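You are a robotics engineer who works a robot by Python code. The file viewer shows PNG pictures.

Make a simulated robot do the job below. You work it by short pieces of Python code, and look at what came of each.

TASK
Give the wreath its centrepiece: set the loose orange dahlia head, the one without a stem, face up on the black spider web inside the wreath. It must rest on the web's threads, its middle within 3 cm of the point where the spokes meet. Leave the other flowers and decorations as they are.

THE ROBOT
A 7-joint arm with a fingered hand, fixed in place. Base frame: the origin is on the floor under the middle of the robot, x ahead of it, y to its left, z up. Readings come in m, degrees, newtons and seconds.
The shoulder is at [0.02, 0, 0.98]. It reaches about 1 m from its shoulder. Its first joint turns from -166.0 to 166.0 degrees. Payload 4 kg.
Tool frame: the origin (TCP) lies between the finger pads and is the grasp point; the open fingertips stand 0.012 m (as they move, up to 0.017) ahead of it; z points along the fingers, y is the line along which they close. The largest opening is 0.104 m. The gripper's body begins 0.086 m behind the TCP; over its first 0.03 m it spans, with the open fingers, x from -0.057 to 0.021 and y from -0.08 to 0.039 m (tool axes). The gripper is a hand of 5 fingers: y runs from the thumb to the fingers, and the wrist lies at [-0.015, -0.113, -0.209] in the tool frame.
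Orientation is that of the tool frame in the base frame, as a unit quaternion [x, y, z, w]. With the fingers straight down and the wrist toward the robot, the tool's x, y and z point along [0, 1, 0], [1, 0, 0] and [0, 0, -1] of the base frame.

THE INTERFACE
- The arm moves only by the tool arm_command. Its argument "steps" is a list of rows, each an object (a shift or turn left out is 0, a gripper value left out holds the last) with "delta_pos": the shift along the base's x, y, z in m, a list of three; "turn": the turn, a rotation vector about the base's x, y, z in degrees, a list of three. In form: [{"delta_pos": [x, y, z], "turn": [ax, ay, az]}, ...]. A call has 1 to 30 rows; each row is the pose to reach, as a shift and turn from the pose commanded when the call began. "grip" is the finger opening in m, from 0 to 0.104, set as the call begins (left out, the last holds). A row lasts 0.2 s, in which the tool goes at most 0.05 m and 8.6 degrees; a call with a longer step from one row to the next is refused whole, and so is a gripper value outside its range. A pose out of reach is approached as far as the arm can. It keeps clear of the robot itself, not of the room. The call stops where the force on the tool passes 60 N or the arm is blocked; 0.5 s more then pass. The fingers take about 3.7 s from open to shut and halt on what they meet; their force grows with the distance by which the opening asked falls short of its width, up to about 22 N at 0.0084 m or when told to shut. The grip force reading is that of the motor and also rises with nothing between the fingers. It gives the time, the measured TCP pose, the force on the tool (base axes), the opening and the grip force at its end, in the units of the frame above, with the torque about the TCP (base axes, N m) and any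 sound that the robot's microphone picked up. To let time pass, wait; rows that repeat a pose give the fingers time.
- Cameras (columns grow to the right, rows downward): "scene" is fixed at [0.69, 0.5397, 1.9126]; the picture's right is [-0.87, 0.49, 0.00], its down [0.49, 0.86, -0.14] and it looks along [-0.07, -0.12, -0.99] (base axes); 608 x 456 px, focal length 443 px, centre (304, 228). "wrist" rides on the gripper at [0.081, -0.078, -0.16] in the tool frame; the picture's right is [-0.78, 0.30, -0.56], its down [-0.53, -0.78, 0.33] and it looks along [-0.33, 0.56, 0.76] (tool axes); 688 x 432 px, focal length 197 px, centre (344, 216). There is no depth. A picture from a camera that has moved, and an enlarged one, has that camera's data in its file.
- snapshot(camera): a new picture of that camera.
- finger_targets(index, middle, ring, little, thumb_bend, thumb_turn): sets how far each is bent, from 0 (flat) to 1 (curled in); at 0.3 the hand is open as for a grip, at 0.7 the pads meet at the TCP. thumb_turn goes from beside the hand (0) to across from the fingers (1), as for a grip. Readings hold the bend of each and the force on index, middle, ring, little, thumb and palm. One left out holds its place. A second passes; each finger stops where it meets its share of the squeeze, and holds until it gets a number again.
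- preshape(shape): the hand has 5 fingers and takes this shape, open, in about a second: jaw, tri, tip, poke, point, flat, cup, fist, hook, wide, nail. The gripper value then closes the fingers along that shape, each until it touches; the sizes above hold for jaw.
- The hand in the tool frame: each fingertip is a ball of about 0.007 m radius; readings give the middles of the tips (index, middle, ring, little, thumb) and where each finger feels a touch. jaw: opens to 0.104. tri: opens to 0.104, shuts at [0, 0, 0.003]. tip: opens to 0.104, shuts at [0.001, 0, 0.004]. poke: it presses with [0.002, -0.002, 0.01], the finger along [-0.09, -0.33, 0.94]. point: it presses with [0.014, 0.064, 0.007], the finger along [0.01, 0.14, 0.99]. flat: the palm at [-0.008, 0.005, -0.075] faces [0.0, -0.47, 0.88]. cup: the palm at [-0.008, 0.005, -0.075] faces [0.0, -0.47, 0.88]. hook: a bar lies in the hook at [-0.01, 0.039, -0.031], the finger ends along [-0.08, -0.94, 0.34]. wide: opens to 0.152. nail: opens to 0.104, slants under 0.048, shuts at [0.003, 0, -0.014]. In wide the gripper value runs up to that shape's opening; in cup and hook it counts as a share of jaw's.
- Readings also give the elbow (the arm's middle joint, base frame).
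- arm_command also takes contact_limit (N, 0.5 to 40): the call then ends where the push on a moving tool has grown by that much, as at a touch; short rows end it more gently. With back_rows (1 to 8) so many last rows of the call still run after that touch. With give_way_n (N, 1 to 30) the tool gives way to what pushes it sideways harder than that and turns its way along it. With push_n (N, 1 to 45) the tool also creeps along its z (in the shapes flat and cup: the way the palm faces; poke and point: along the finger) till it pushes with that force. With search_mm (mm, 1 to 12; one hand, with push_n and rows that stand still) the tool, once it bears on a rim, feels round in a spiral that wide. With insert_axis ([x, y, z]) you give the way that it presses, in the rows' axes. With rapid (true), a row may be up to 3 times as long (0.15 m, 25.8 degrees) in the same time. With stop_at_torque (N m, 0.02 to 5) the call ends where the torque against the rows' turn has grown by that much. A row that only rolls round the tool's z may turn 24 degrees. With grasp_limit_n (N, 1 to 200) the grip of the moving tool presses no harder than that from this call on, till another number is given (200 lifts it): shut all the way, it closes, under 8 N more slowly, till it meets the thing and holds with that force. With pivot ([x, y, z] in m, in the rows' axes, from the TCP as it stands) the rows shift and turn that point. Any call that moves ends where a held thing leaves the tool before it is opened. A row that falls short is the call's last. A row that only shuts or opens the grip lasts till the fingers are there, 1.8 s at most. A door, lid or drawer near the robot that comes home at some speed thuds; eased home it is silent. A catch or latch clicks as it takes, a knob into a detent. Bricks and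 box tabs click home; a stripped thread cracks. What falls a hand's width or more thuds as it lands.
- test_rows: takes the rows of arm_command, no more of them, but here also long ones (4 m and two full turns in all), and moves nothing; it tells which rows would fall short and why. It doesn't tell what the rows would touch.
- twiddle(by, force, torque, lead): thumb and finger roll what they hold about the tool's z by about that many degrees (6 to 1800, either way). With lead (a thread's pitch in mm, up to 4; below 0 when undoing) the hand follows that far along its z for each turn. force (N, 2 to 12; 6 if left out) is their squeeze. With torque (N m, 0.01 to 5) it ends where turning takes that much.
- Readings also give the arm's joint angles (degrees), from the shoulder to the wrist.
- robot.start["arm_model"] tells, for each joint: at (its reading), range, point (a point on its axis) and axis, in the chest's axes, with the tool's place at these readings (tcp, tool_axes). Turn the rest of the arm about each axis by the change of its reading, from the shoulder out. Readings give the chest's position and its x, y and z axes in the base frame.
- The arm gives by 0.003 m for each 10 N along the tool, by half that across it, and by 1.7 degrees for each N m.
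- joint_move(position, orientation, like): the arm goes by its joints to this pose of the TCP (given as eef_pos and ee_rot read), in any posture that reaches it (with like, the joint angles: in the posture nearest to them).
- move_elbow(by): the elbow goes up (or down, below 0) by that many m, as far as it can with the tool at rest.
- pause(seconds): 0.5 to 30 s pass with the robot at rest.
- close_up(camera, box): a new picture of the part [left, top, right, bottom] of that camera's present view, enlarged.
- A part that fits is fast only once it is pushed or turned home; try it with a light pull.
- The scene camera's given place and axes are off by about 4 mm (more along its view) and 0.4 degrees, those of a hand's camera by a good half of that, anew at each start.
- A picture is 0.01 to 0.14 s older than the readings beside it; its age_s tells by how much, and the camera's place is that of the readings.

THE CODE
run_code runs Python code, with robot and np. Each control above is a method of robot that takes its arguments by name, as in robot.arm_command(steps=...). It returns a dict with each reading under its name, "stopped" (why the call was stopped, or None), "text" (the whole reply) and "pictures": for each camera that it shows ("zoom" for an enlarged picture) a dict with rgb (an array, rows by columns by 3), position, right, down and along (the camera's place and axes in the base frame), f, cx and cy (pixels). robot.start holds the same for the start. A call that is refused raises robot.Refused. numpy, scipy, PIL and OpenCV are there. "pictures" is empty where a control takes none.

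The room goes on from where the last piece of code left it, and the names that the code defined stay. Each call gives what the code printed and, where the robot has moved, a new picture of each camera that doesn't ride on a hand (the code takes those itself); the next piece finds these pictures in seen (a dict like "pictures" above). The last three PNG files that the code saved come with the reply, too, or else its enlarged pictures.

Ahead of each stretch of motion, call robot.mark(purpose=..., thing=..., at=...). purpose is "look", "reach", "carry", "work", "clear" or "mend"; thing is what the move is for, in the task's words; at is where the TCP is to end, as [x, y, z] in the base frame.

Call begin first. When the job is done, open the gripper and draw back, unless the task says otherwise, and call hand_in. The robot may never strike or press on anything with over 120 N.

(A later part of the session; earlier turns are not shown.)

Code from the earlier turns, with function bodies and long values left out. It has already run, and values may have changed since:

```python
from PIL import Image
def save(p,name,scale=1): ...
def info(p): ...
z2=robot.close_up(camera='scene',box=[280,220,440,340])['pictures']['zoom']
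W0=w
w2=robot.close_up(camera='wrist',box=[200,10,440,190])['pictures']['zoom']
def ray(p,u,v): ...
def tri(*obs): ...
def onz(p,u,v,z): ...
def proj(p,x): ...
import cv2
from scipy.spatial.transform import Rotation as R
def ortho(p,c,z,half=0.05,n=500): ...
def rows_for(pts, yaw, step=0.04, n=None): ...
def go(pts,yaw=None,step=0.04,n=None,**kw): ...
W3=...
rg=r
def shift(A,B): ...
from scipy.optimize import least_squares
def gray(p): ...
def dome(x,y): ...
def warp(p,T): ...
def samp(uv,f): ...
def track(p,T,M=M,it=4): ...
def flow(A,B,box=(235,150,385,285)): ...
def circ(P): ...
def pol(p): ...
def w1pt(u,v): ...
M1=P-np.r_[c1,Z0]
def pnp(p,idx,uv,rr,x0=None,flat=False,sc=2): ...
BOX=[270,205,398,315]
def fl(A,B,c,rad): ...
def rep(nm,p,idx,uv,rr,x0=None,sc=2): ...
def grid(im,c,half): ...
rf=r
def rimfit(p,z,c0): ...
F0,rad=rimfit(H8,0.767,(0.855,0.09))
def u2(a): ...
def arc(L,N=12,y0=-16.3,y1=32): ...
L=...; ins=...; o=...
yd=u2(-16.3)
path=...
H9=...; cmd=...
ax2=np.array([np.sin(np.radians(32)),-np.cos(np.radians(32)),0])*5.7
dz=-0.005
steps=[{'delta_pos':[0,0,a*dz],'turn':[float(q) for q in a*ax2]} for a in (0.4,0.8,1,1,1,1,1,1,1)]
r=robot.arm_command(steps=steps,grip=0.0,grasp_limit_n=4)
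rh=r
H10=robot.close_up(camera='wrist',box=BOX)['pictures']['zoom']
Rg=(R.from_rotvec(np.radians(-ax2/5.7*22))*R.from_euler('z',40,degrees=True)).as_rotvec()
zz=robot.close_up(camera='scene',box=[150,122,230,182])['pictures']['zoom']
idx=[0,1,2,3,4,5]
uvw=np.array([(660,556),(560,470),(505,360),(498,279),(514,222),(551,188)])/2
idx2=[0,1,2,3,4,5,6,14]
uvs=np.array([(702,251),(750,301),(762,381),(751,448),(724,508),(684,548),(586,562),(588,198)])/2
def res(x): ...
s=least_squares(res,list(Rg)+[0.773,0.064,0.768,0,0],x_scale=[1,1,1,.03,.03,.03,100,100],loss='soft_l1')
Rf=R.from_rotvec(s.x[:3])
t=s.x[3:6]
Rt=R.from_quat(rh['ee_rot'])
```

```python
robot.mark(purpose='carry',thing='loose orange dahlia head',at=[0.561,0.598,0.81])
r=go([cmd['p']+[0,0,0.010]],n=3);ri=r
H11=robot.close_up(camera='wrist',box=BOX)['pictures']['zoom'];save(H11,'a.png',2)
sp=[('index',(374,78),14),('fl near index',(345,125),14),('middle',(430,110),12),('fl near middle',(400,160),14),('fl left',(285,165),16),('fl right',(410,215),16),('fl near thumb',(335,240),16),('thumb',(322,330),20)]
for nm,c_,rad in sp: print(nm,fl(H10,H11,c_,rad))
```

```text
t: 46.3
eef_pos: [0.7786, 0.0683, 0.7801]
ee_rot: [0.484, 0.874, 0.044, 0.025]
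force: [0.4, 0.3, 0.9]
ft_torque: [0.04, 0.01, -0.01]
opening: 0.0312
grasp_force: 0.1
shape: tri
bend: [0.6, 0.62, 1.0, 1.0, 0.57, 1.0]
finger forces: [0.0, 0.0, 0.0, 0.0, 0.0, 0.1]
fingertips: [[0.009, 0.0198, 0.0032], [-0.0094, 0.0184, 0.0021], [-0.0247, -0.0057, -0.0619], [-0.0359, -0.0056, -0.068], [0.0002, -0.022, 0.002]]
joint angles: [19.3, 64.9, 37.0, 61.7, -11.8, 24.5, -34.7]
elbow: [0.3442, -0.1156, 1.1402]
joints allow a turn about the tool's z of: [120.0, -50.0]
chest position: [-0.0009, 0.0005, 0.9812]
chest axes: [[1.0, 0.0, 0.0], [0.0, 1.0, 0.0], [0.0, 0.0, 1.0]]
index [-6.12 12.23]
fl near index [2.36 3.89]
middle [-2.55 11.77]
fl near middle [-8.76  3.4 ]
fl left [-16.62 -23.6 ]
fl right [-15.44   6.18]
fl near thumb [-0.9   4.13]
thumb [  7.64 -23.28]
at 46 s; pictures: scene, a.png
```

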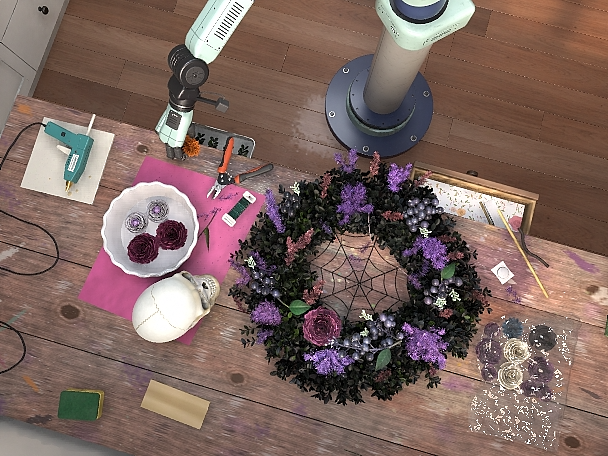

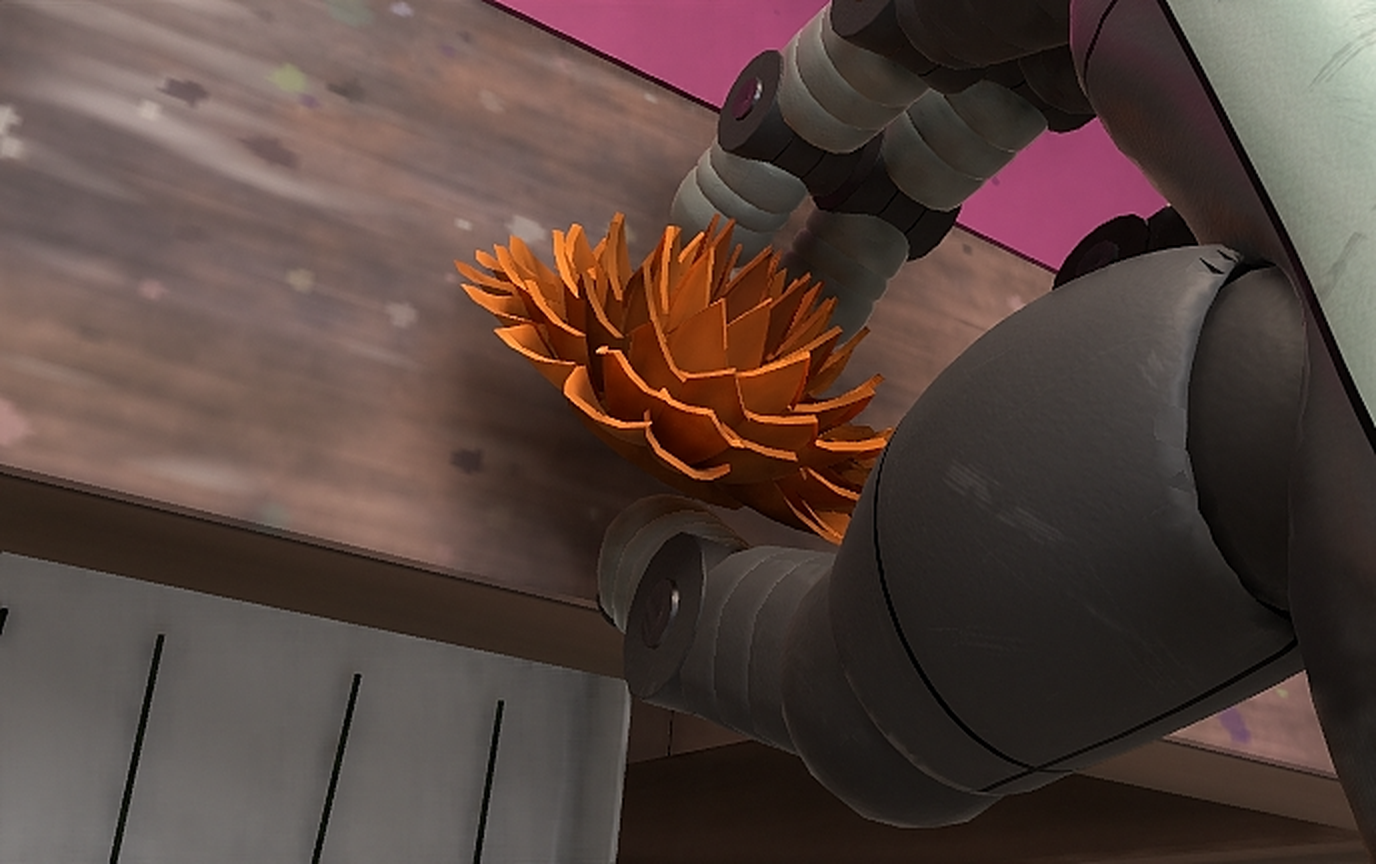

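```python
r=robot.pause(seconds=0.8);print(r['text']);rj=r
H12=robot.close_up(camera='wrist',box=BOX)['pictures']['zoom'];save(H12,'a.png',2)
zs1=robot.close_up(camera='scene',box=[150,122,230,182])['pictures']['zoom'];save(zs1,'b.png',2)
```

```text
t: 47.1
eef_pos: [0.7787, 0.0683, 0.7802]
ee_rot: [0.484, 0.874, 0.044, 0.025]
force: [-0.5, 0.6, 0.6]
mean force: [0.03, 0.1, 0.04]
ft_torque: [0.01, 0.01, 0.0]
opening: 0.0156
grasp_force: 0.1
shape: tri
bend: [0.67, 0.69, 0.95, 0.96, 0.62, 1.0]
finger forces: [0.0, 0.1, 0.1, 0.1, 0.0, 0.0]
fingertips: [[0.009, 0.011, 0.0033], [-0.0092, 0.0095, 0.0038], [-0.0246, -0.0071, -0.0548], [-0.037, -0.0083, -0.0617], [0.0012, -0.0171, 0.0021]]
joint angles: [19.3, 64.9, 37.0, 61.7, -11.8, 24.5, -34.7]
elbow: [0.3442, -0.1156, 1.1402]
chest position: [-0.0009, 0.0005, 0.9812]
chest axes: [[1.0, 0.0, 0.0], [0.0, 1.0, 0.0], [0.0, 0.0, 1.0]]
at 48 s; pictures: scene, a.png, b.png
```

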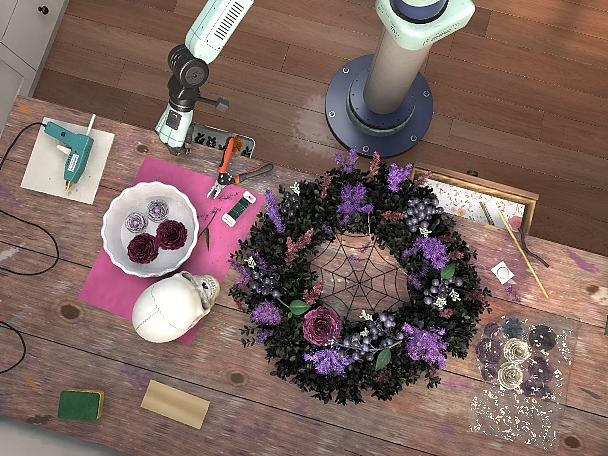

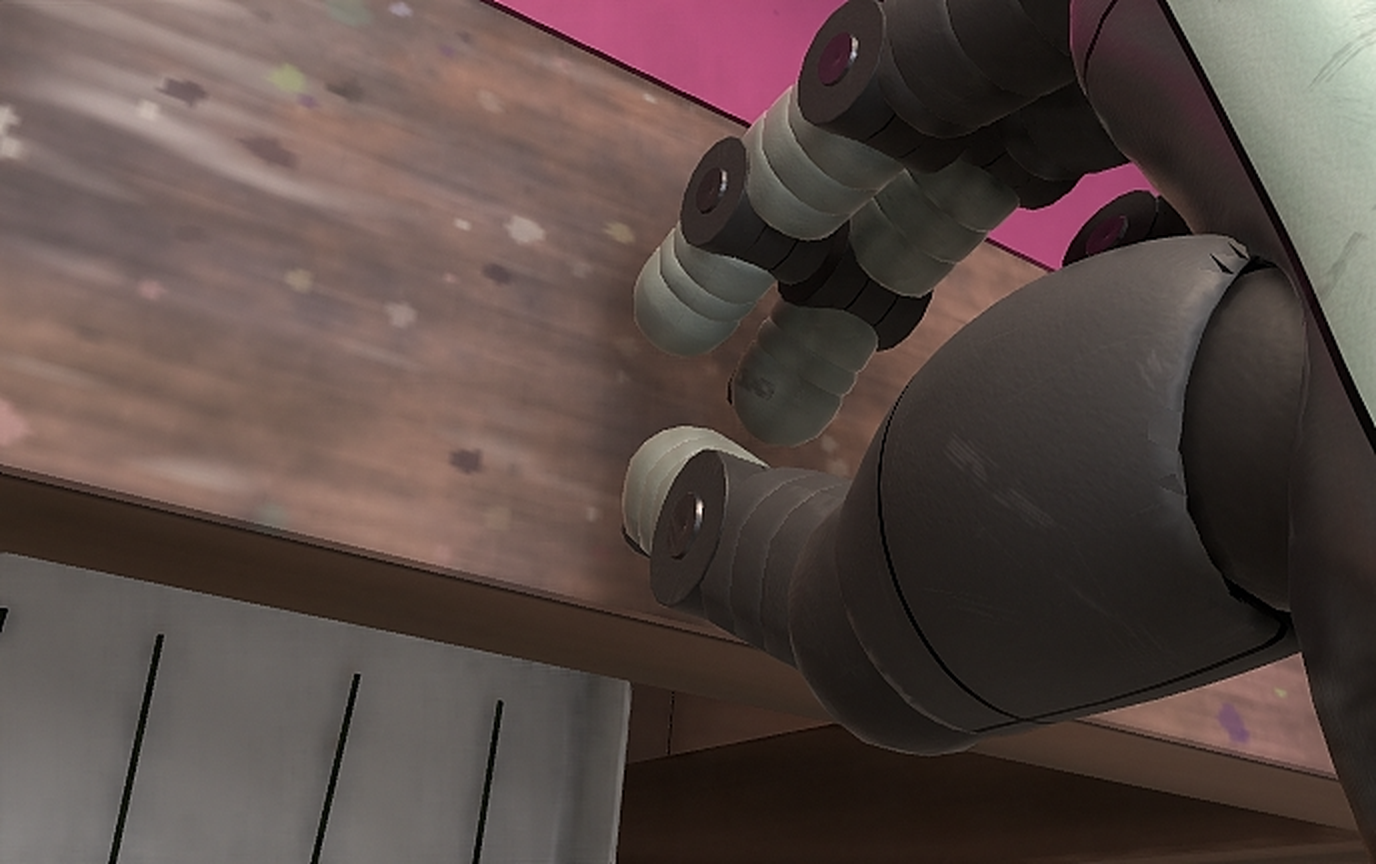

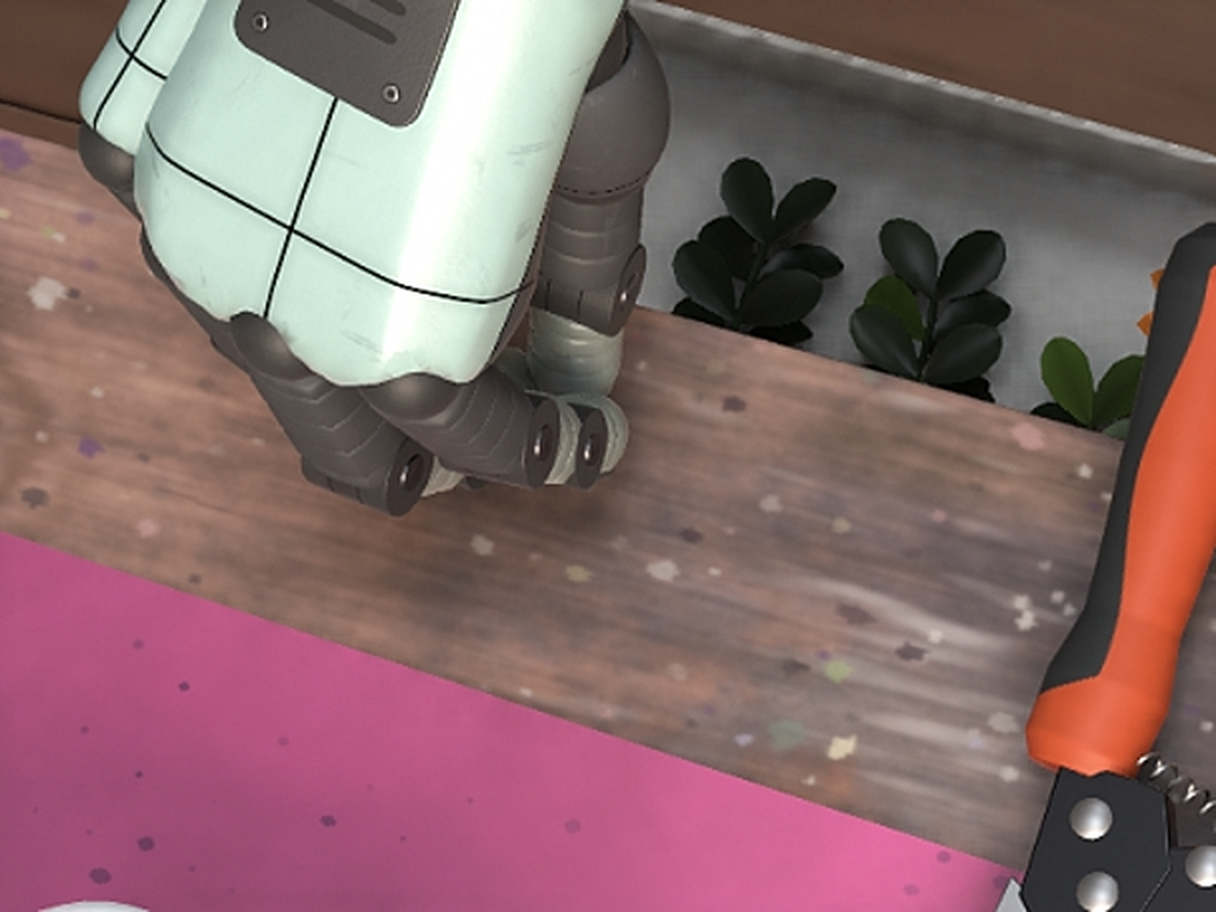

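```python
V0=robot.snapshot(camera='wrist')['pictures']['wrist'];save(V0,'a.png',2)
zs2=robot.close_up(camera='scene',box=[160,105,270,185])['pictures']['zoom'];save(zs2,'b.png',2)
Image.fromarray(cv2.resize(np.asarray(W0['rgb']).astype('uint8')[140:290,190:400],None,fx=6,fy=6,interpolation=cv2.INTER_CUBIC)).save('c.png')
```

```text
at 48 s; pictures: a.png, b.png, c.png
```

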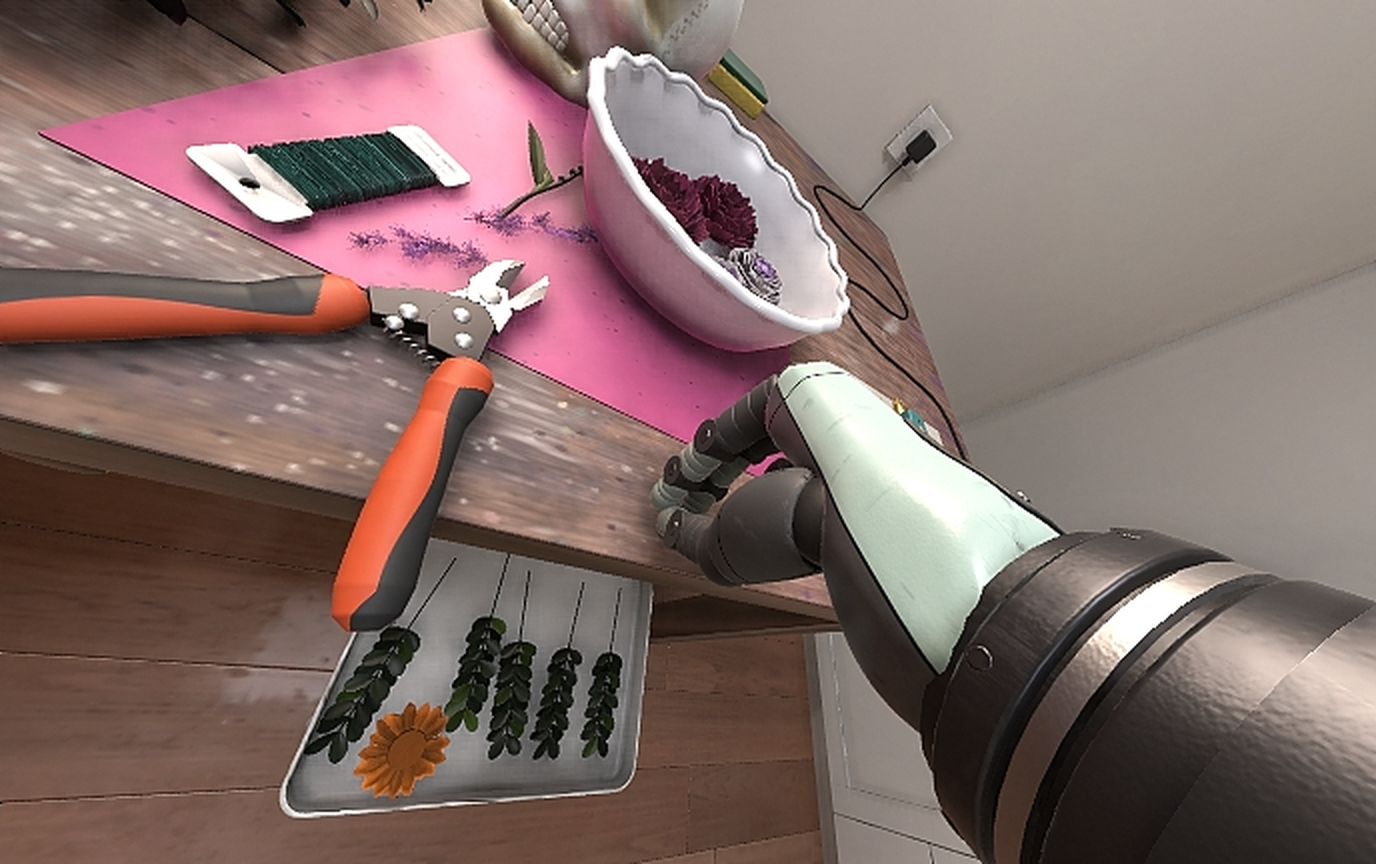

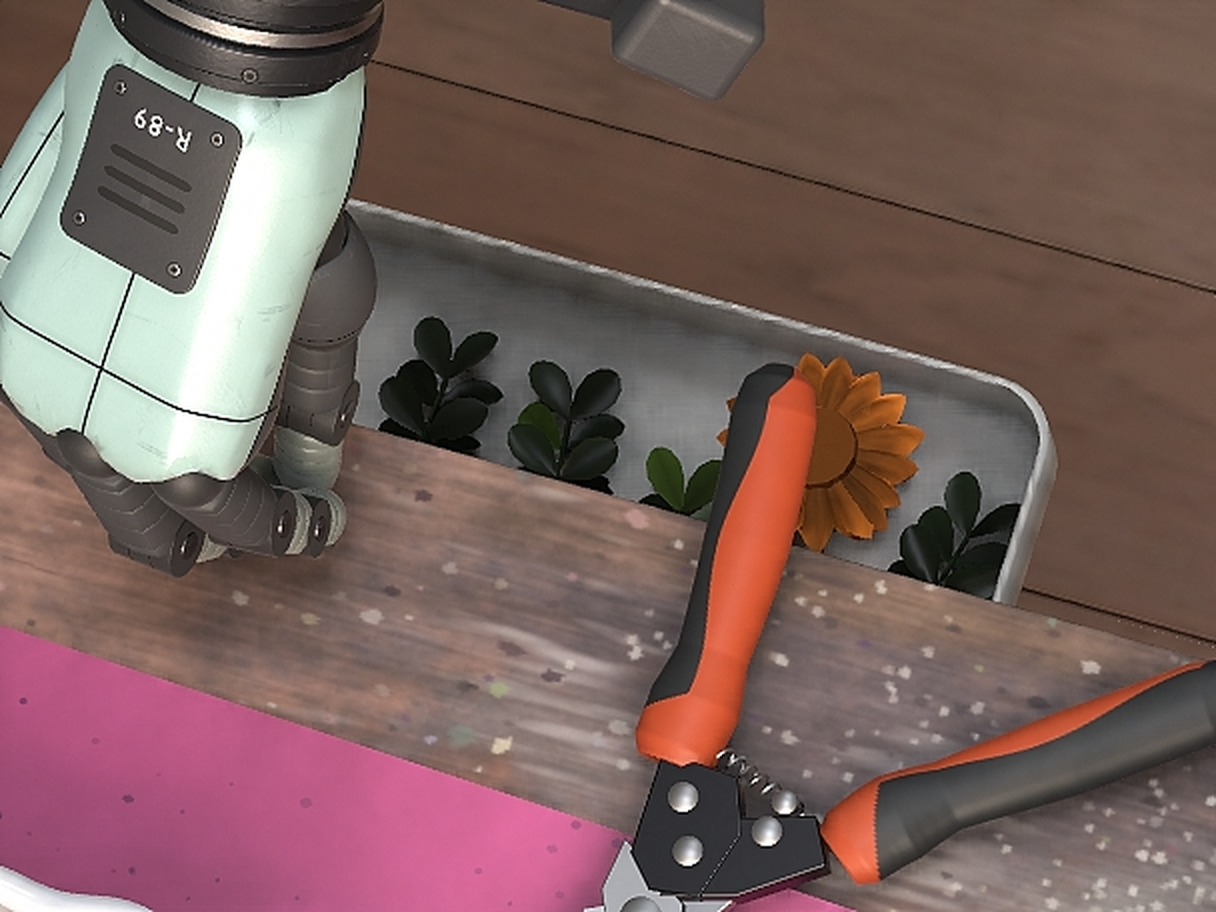

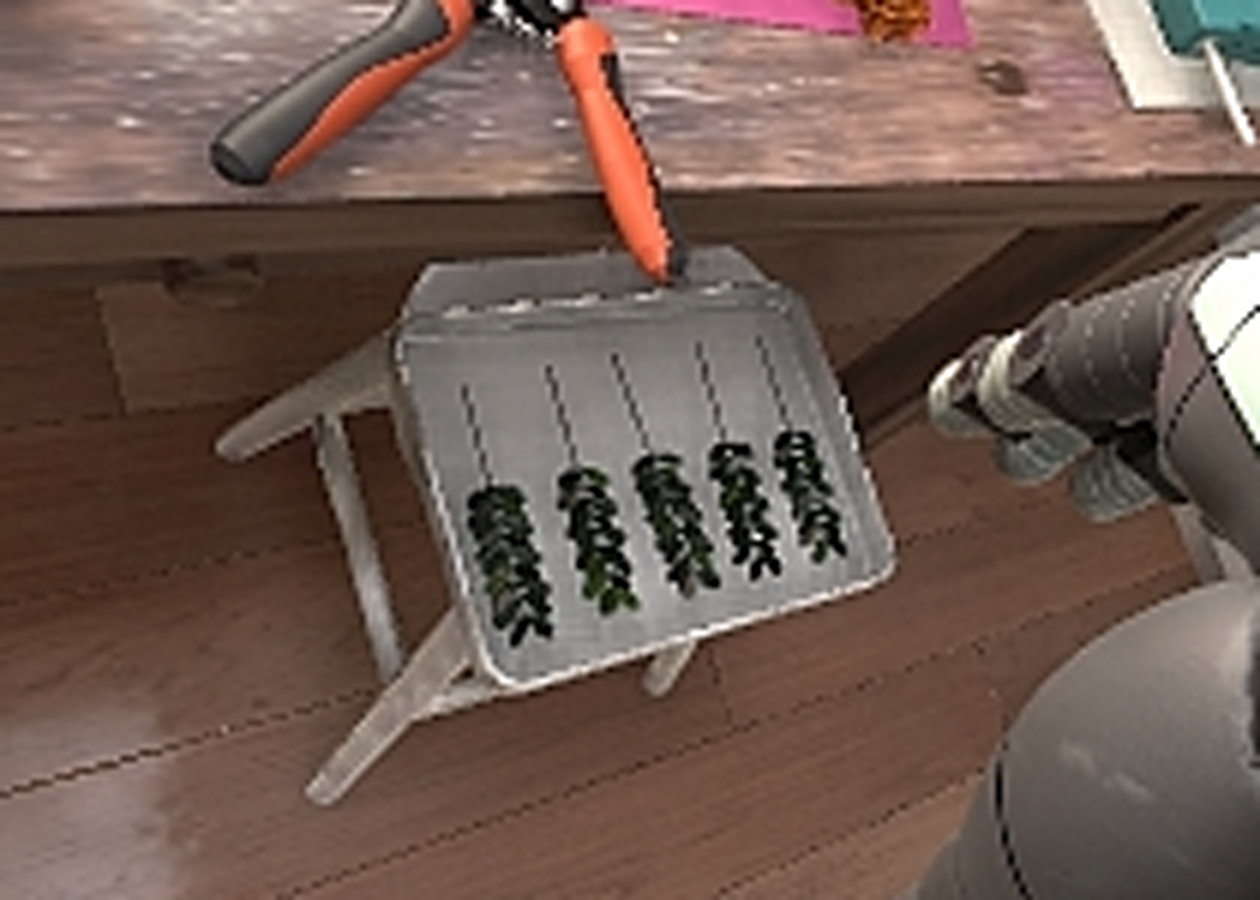

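```python
V1=robot.close_up(camera='wrist',box=[130,260,350,420])['pictures']['zoom'];save(V1,'a.png',2)
V2=robot.close_up(camera='wrist',box=[150,338,260,412])['pictures']['zoom'];save(V2,'b.png',2)
zs3=robot.close_up(camera='scene',box=[210,122,265,168])['pictures']['zoom'];save(zs3,'c.png',2)
```

```text
at 48 s; pictures: a.png, b.png, c.png
```

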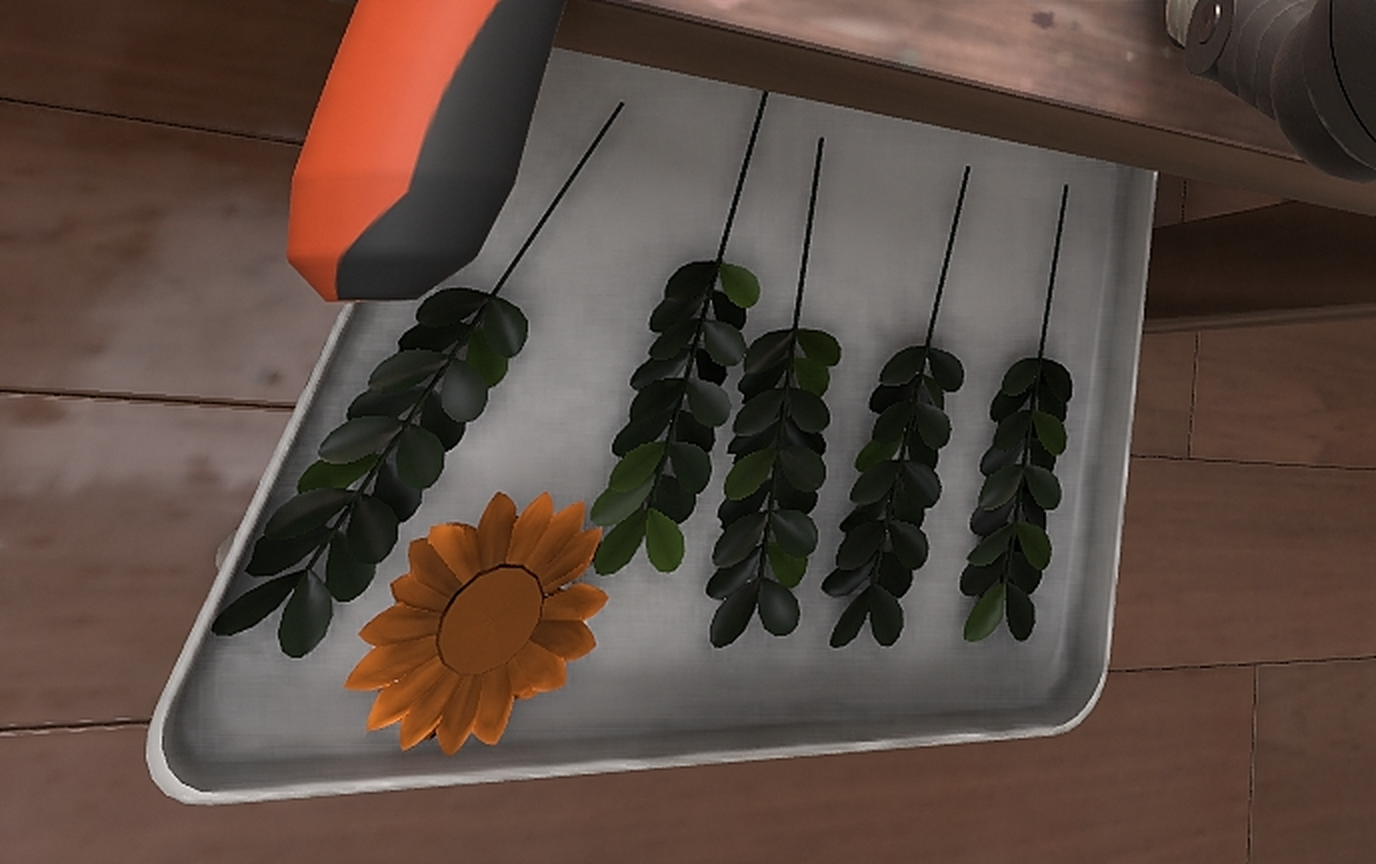

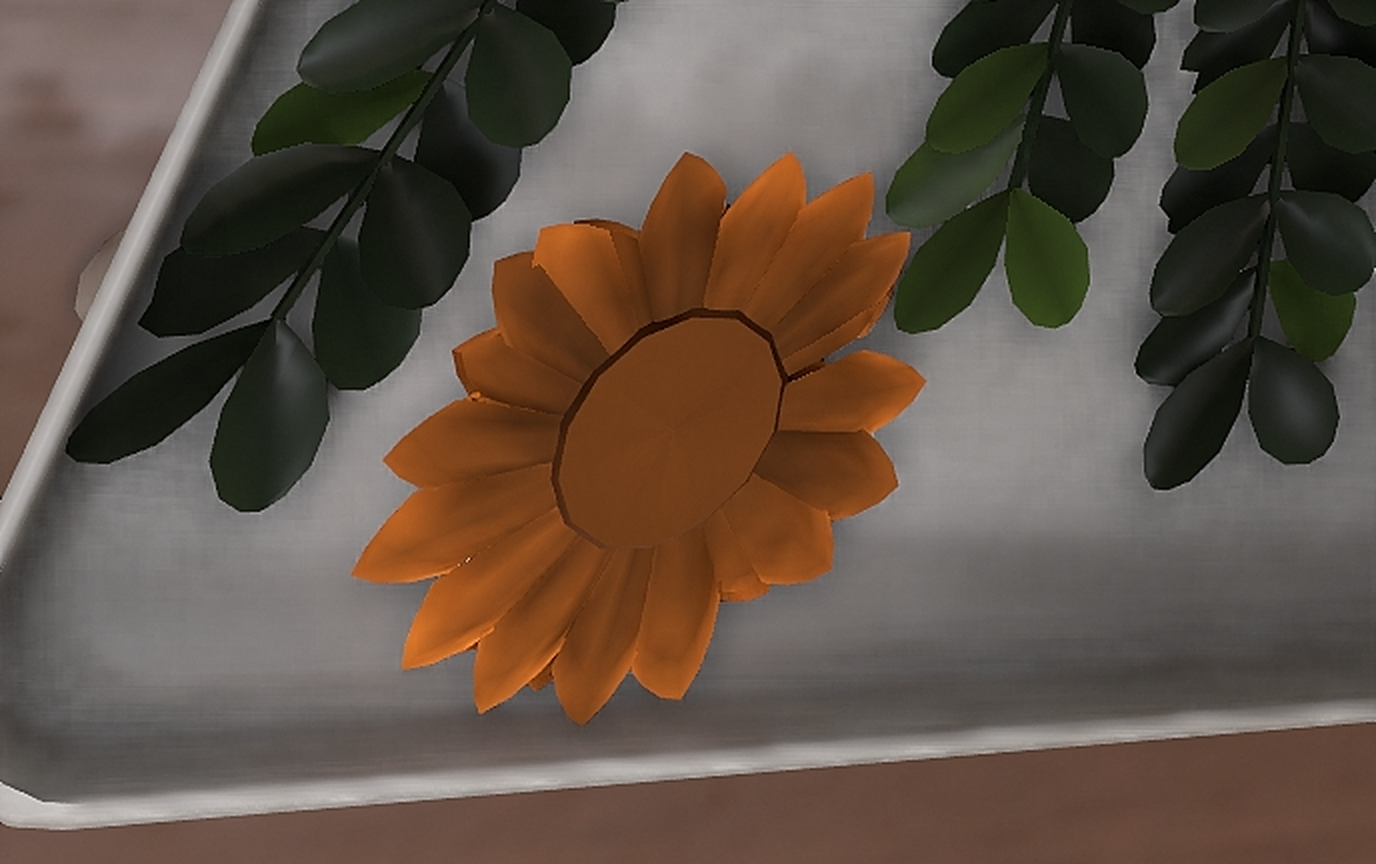

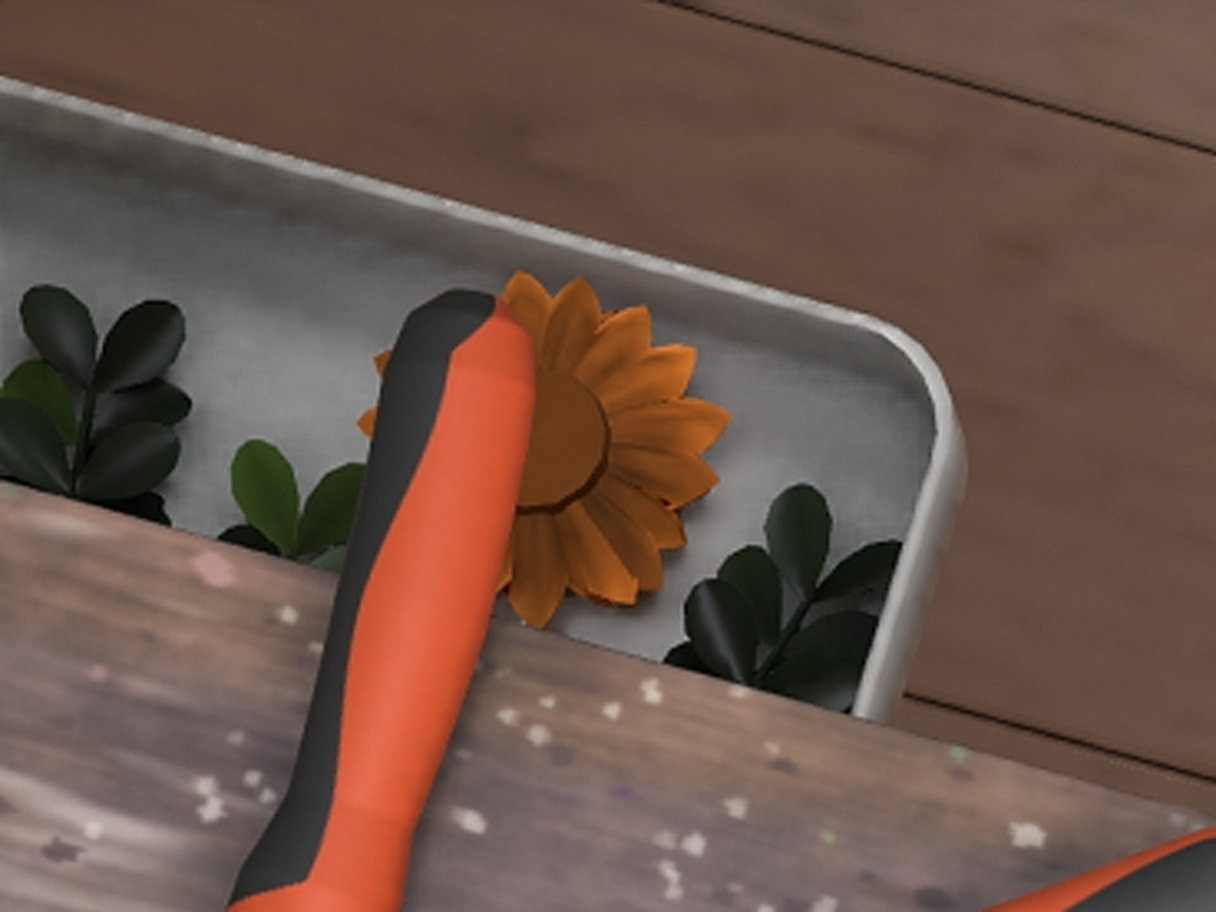

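```python
def W0p(u,v): return (W0,190+u/6,140+v/6)
print('stem5',tri((V1,1066/2,185/2),W0p(759,337)))
print('stem4',tri((V1,968/2,167/2),W0p(698,343)))
print('corner L',tri((V1,160/2,788/2),W0p(497,683)),'corner R',tri((V1,1092/2,718/2),W0p(890,570)))
print('plier tip',tri((V0,370/2,628/2),(w2,602/2,846/2)),tri((V0,370/2,628/2),(zs3,470/2,295/2)))
tipsV=[(687,152),(792,152),(872,172),(910,233),(927,381),(898,484),(832,567),(682,699),(584,725),(480,714),(402,669),(351,573),(383,460),(453,352),(496,262),(540,229)]
for z in (0.58,0.6,0.61,0.62,0.63,0.64):
    Pq=np.array([onz(V2,u/2,v/2,z) for u,v in tipsV]);c_,r_=circ(Pq);print(z,c_.round(4),round(r_,4),np.std(np.linalg.norm(Pq[:,:2]-c_,axis=1)).round(4),onz(V2,668/2,431/2,z+0.0075).round(4),'scene',onz(zs3,542/2,446/2,z).round(4))
print('tip',tri((V2,687/2,152/2),(zs3,540/2,629/2)),tri((V2,351/2,573/2),(zs3,733/2,416/2)))
cc=(0.75,0.06)
Image.fromarray(np.hstack([grid(ortho(p,cc,0.6,0.19,520),cc,0.19) for p in (W0,H9,V1)])).save('a.png')
```

```text
stem5 (array([ 0.8833, -0.0078,  0.4633]), [0.0004, 0.0004])
stem4 (array([0.8473, 0.027 , 0.4681]), [0.0, 0.0])
corner L (array([0.5892, 0.0304, 0.4733]), [0.0028, 0.0028]) corner R (array([ 0.778 , -0.1598,  0.4748]), [0.0021, 0.0021])
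plier tip (array([0.6612, 0.0938, 0.7647]), [0.0, 0.0]) (array([0.6615, 0.093 , 0.7815]), [0.0009, 0.0009])
0.58 [0.6553 0.0266] 0.0242 0.0007 [0.6549 0.0272 0.5875] scene [0.6591 0.0406 0.58  ]
0.6 [0.6553 0.03  ] 0.0228 0.0006 [0.655  0.0306 0.6075] scene [0.6596 0.0481 0.6   ]
0.61 [0.6553 0.0317] 0.0221 0.0006 [0.655  0.0324 0.6175] scene [0.6598 0.0518 0.61  ]
0.62 [0.6553 0.0334] 0.0214 0.0006 [0.655  0.0341 0.6275] scene [0.6601 0.0556 0.62  ]
0.63 [0.6553 0.0352] 0.0208 0.0006 [0.655  0.0358 0.6375] scene [0.6603 0.0593 0.63  ]
0.64 [0.6553 0.0369] 0.0201 0.0006 [0.655  0.0376 0.6475] scene [0.6605 0.0631 0.64  ]
tip (array([0.6708, 0.0393, 0.5017]), [0.0017, 0.0017]) (array([0.6267, 0.0241, 0.5068]), [0.0007, 0.0007])
at 48 s; pictures: a.png
```

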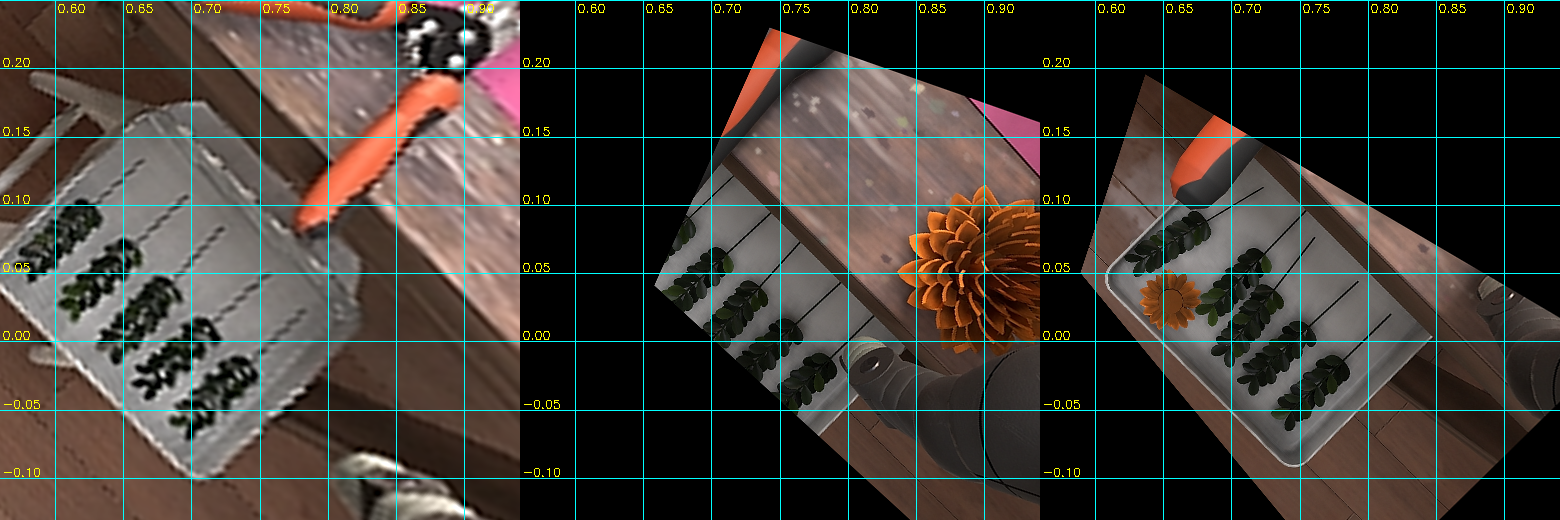

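```python
for z in (0.46,0.465,0.47,0.475,0.48):
    Pq=np.array([onz(V2,u/2,v/2,z) for u,v in tipsV]);c_,r_=circ(Pq);print(z,c_.round(4),round(r_,4))
print(np.degrees(np.arctan2(*(Pq[:,:2]-c_).T[::-1])).round())
cc=(0.75,0.01)
Image.fromarray(np.hstack([grid(ortho(p,cc,0.46,0.19,520),cc,0.19) for p in (W0,H9,V1)])).save('a.png')
cc=(0.67,0.02)
Image.fromarray(grid(ortho(V1,cc,0.466,0.11,880),cc,0.11)).save('b.png')
```

```text
0.46 [0.6551 0.0061] 0.0325
0.465 [0.6551 0.0069] 0.0321
0.47 [0.6552 0.0078] 0.0318
0.475 [0.6552 0.0086] 0.0315
0.48 [0.6552 0.0095] 0.0311
[  62.   38.   17.   -2.  -38.  -58.  -77. -111. -131. -154. -175.  161.
  141.  120.  102.   93.]
at 48 s; pictures: a.png, b.png
```

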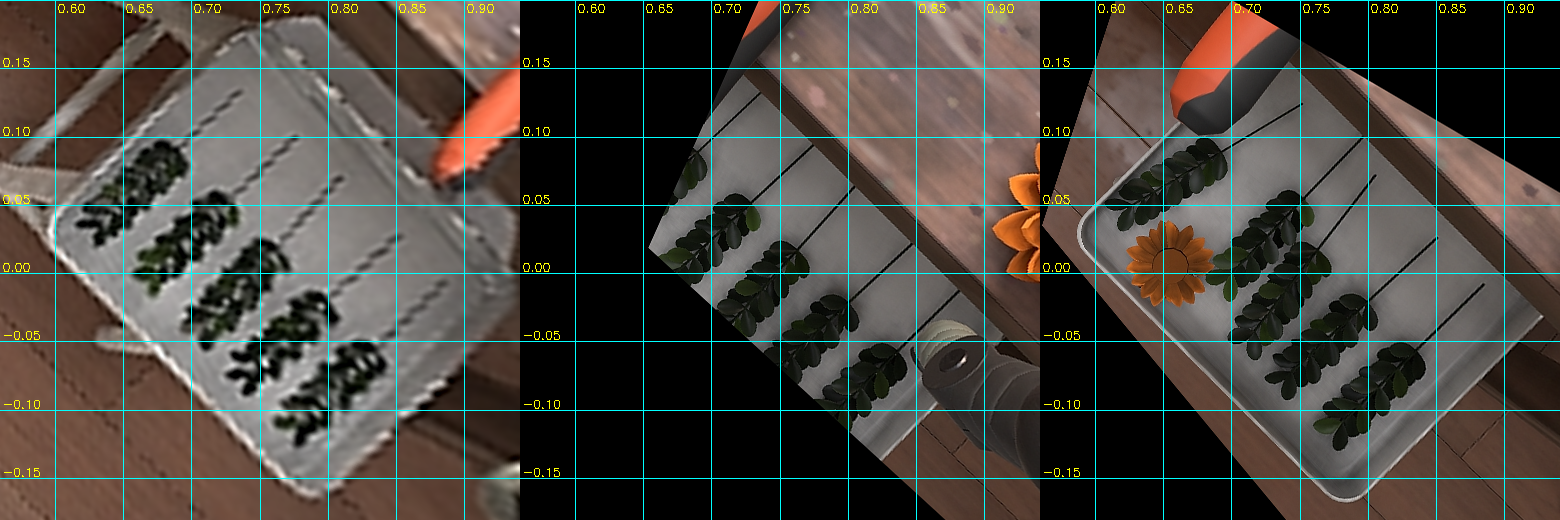

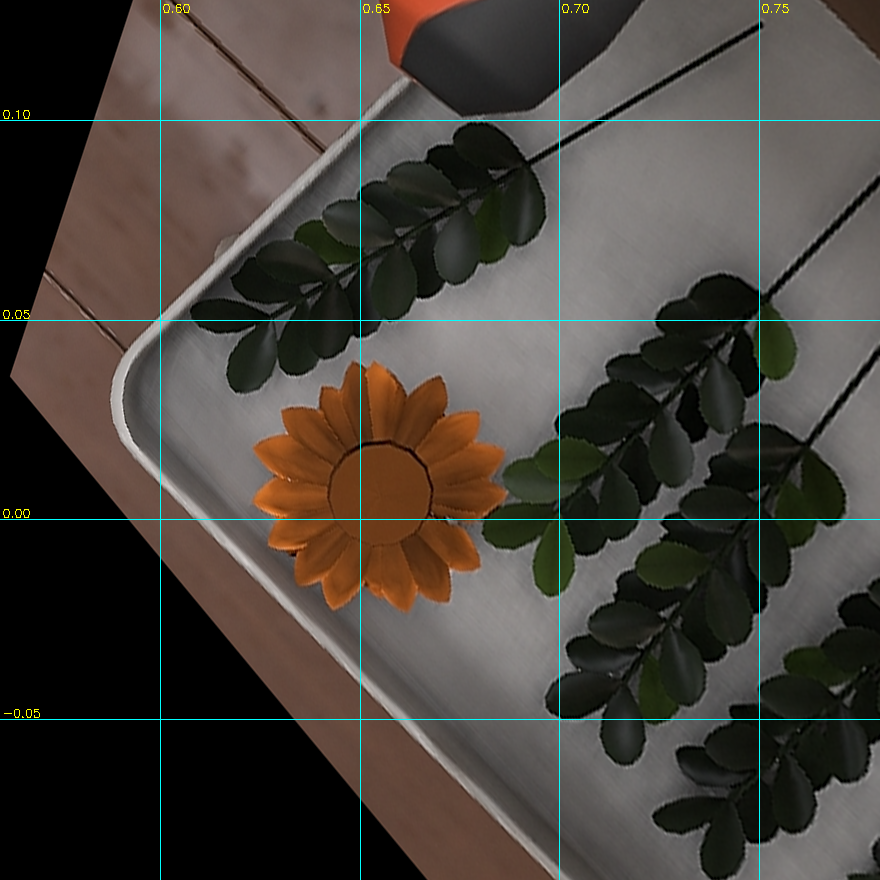

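```python
def toolcam(p,rr):
    Rt=R.from_quat(rr['ee_rot']).inv();q=dict(p)
    q['position']=Rt.apply(np.array(p['position'])-rr['eef_pos'])
    for k in('right','down','along'): q[k]=Rt.apply(p[k])
    return q
def onx(p,u,v,x):
    o,d=ray(p,u/2,v/2);return (o+d*(x-o[0])/d[0]).round(4)
Hc=toolcam(H12,rj);Wc=toolcam(W3,rg)
# scene camera offset, from the index ball in the last pose
Sc=toolcam(zs1,rj)
print('pred thumb ball',proj(Sc,rj['fingertips'][4])*2,'index',proj(Sc,rj['fingertips'][0])*2)
off=np.array([735,404])/2-proj(zs1,onz(H12,466/2,461/2,0.759));print(off)
for nm,a,b in[('DIP',(712,190),(592,452)),('PIP',(838,58),(543,440)),('IP',(686,519),(631,291))]:
    print(nm,tri((Hc,a[0]/2,a[1]/2),(Sc,b[0]/2-off[0],b[1]/2-off[1])))
for op,d,th in[(0.0156,(712,190),(686,519)),(0.031,(748,95),(660,612)),(0.041,(761,68),(639,677)),(0.053,(772,42),(629,712)),(0.074,(785,5),(612,770))]:
    print(op,'DIP',onx(Hc,*d,0.0175),'IP',onx(Hc,*th,0.012),onx(Hc,*th,0.016))
print('PIP',onx(Hc,838,58,0.019),onx(Wc,797,107,0.019),onx(Wc,815,85,0.019))
r1n=[(320,190),(350,222),(352,262),(329,292),(283,292),(248,263),(248,220),(279,193)]
r2n=[(338,146),(398,202),(408,286),(357,343),(262,345),(198,283),(198,199),(255,142)]
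hub=onz(z2,302,243,0.79)
for L_ in (r1n,r2n,[(300,194),(297,151),(295,105)]):
    print([(round(float(np.hypot(*(onz(z2,*a,0.79)-hub)[:2])),4),round(float(np.degrees(np.arctan2(*(onz(z2,*a,0.79)-hub)[1::-1])))%360)) for a in L_])
save(robot.close_up(camera='scene',box=[320,225,400,300])['pictures']['zoom'],'a.png',2)
```

```text
pred thumb ball [629.72862569 354.60996604] index [583.73973708 508.79226792]
[-12.285745  -13.9623612]
DIP (array([ 0.0193,  0.0088, -0.0167]), [0.0004, 0.0004])
PIP (array([ 0.0206,  0.017 , -0.0397]), [0.0008, 0.0008])
IP (array([ 0.0043, -0.0228, -0.006 ]), [0.0005, 0.0005])
0.0156 DIP [ 0.0175  0.0119 -0.0115] IP [ 0.012  -0.0289 -0.0226] [ 0.016  -0.0318 -0.0305]
0.031 DIP [ 0.0175  0.0265 -0.0114] IP [ 0.012  -0.0386 -0.0238] [ 0.016  -0.041  -0.0317]
0.041 DIP [ 0.0175  0.0305 -0.0121] IP [ 0.012  -0.0449 -0.0241] [ 0.016  -0.0469 -0.0319]
0.053 DIP [ 0.0175  0.0346 -0.0124] IP [ 0.012  -0.0482 -0.0244] [ 0.016  -0.05   -0.0323]
0.074 DIP [ 0.0175  0.0411 -0.0121] IP [ 0.012  -0.0534 -0.025 ] [ 0.016  -0.0549 -0.0328]
PIP [ 0.019   0.0208 -0.0348] [ 0.019   0.0355 -0.0402] [ 0.019   0.0383 -0.0435]
[(0.0371, 221), (0.0349, 174), (0.0351, 130), (0.0364, 89), (0.0346, 38), (0.0382, 351), (0.0386, 308), (0.0361, 265)]
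[(0.0689, 219), (0.0696, 173), (0.0749, 129), (0.0739, 89), (0.0718, 38), (0.0738, 351), (0.0744, 308), (0.0733, 265)]
[(0.0323, 242), (0.0609, 243), (0.0917, 243)]
at 48 s; pictures: a.png
```

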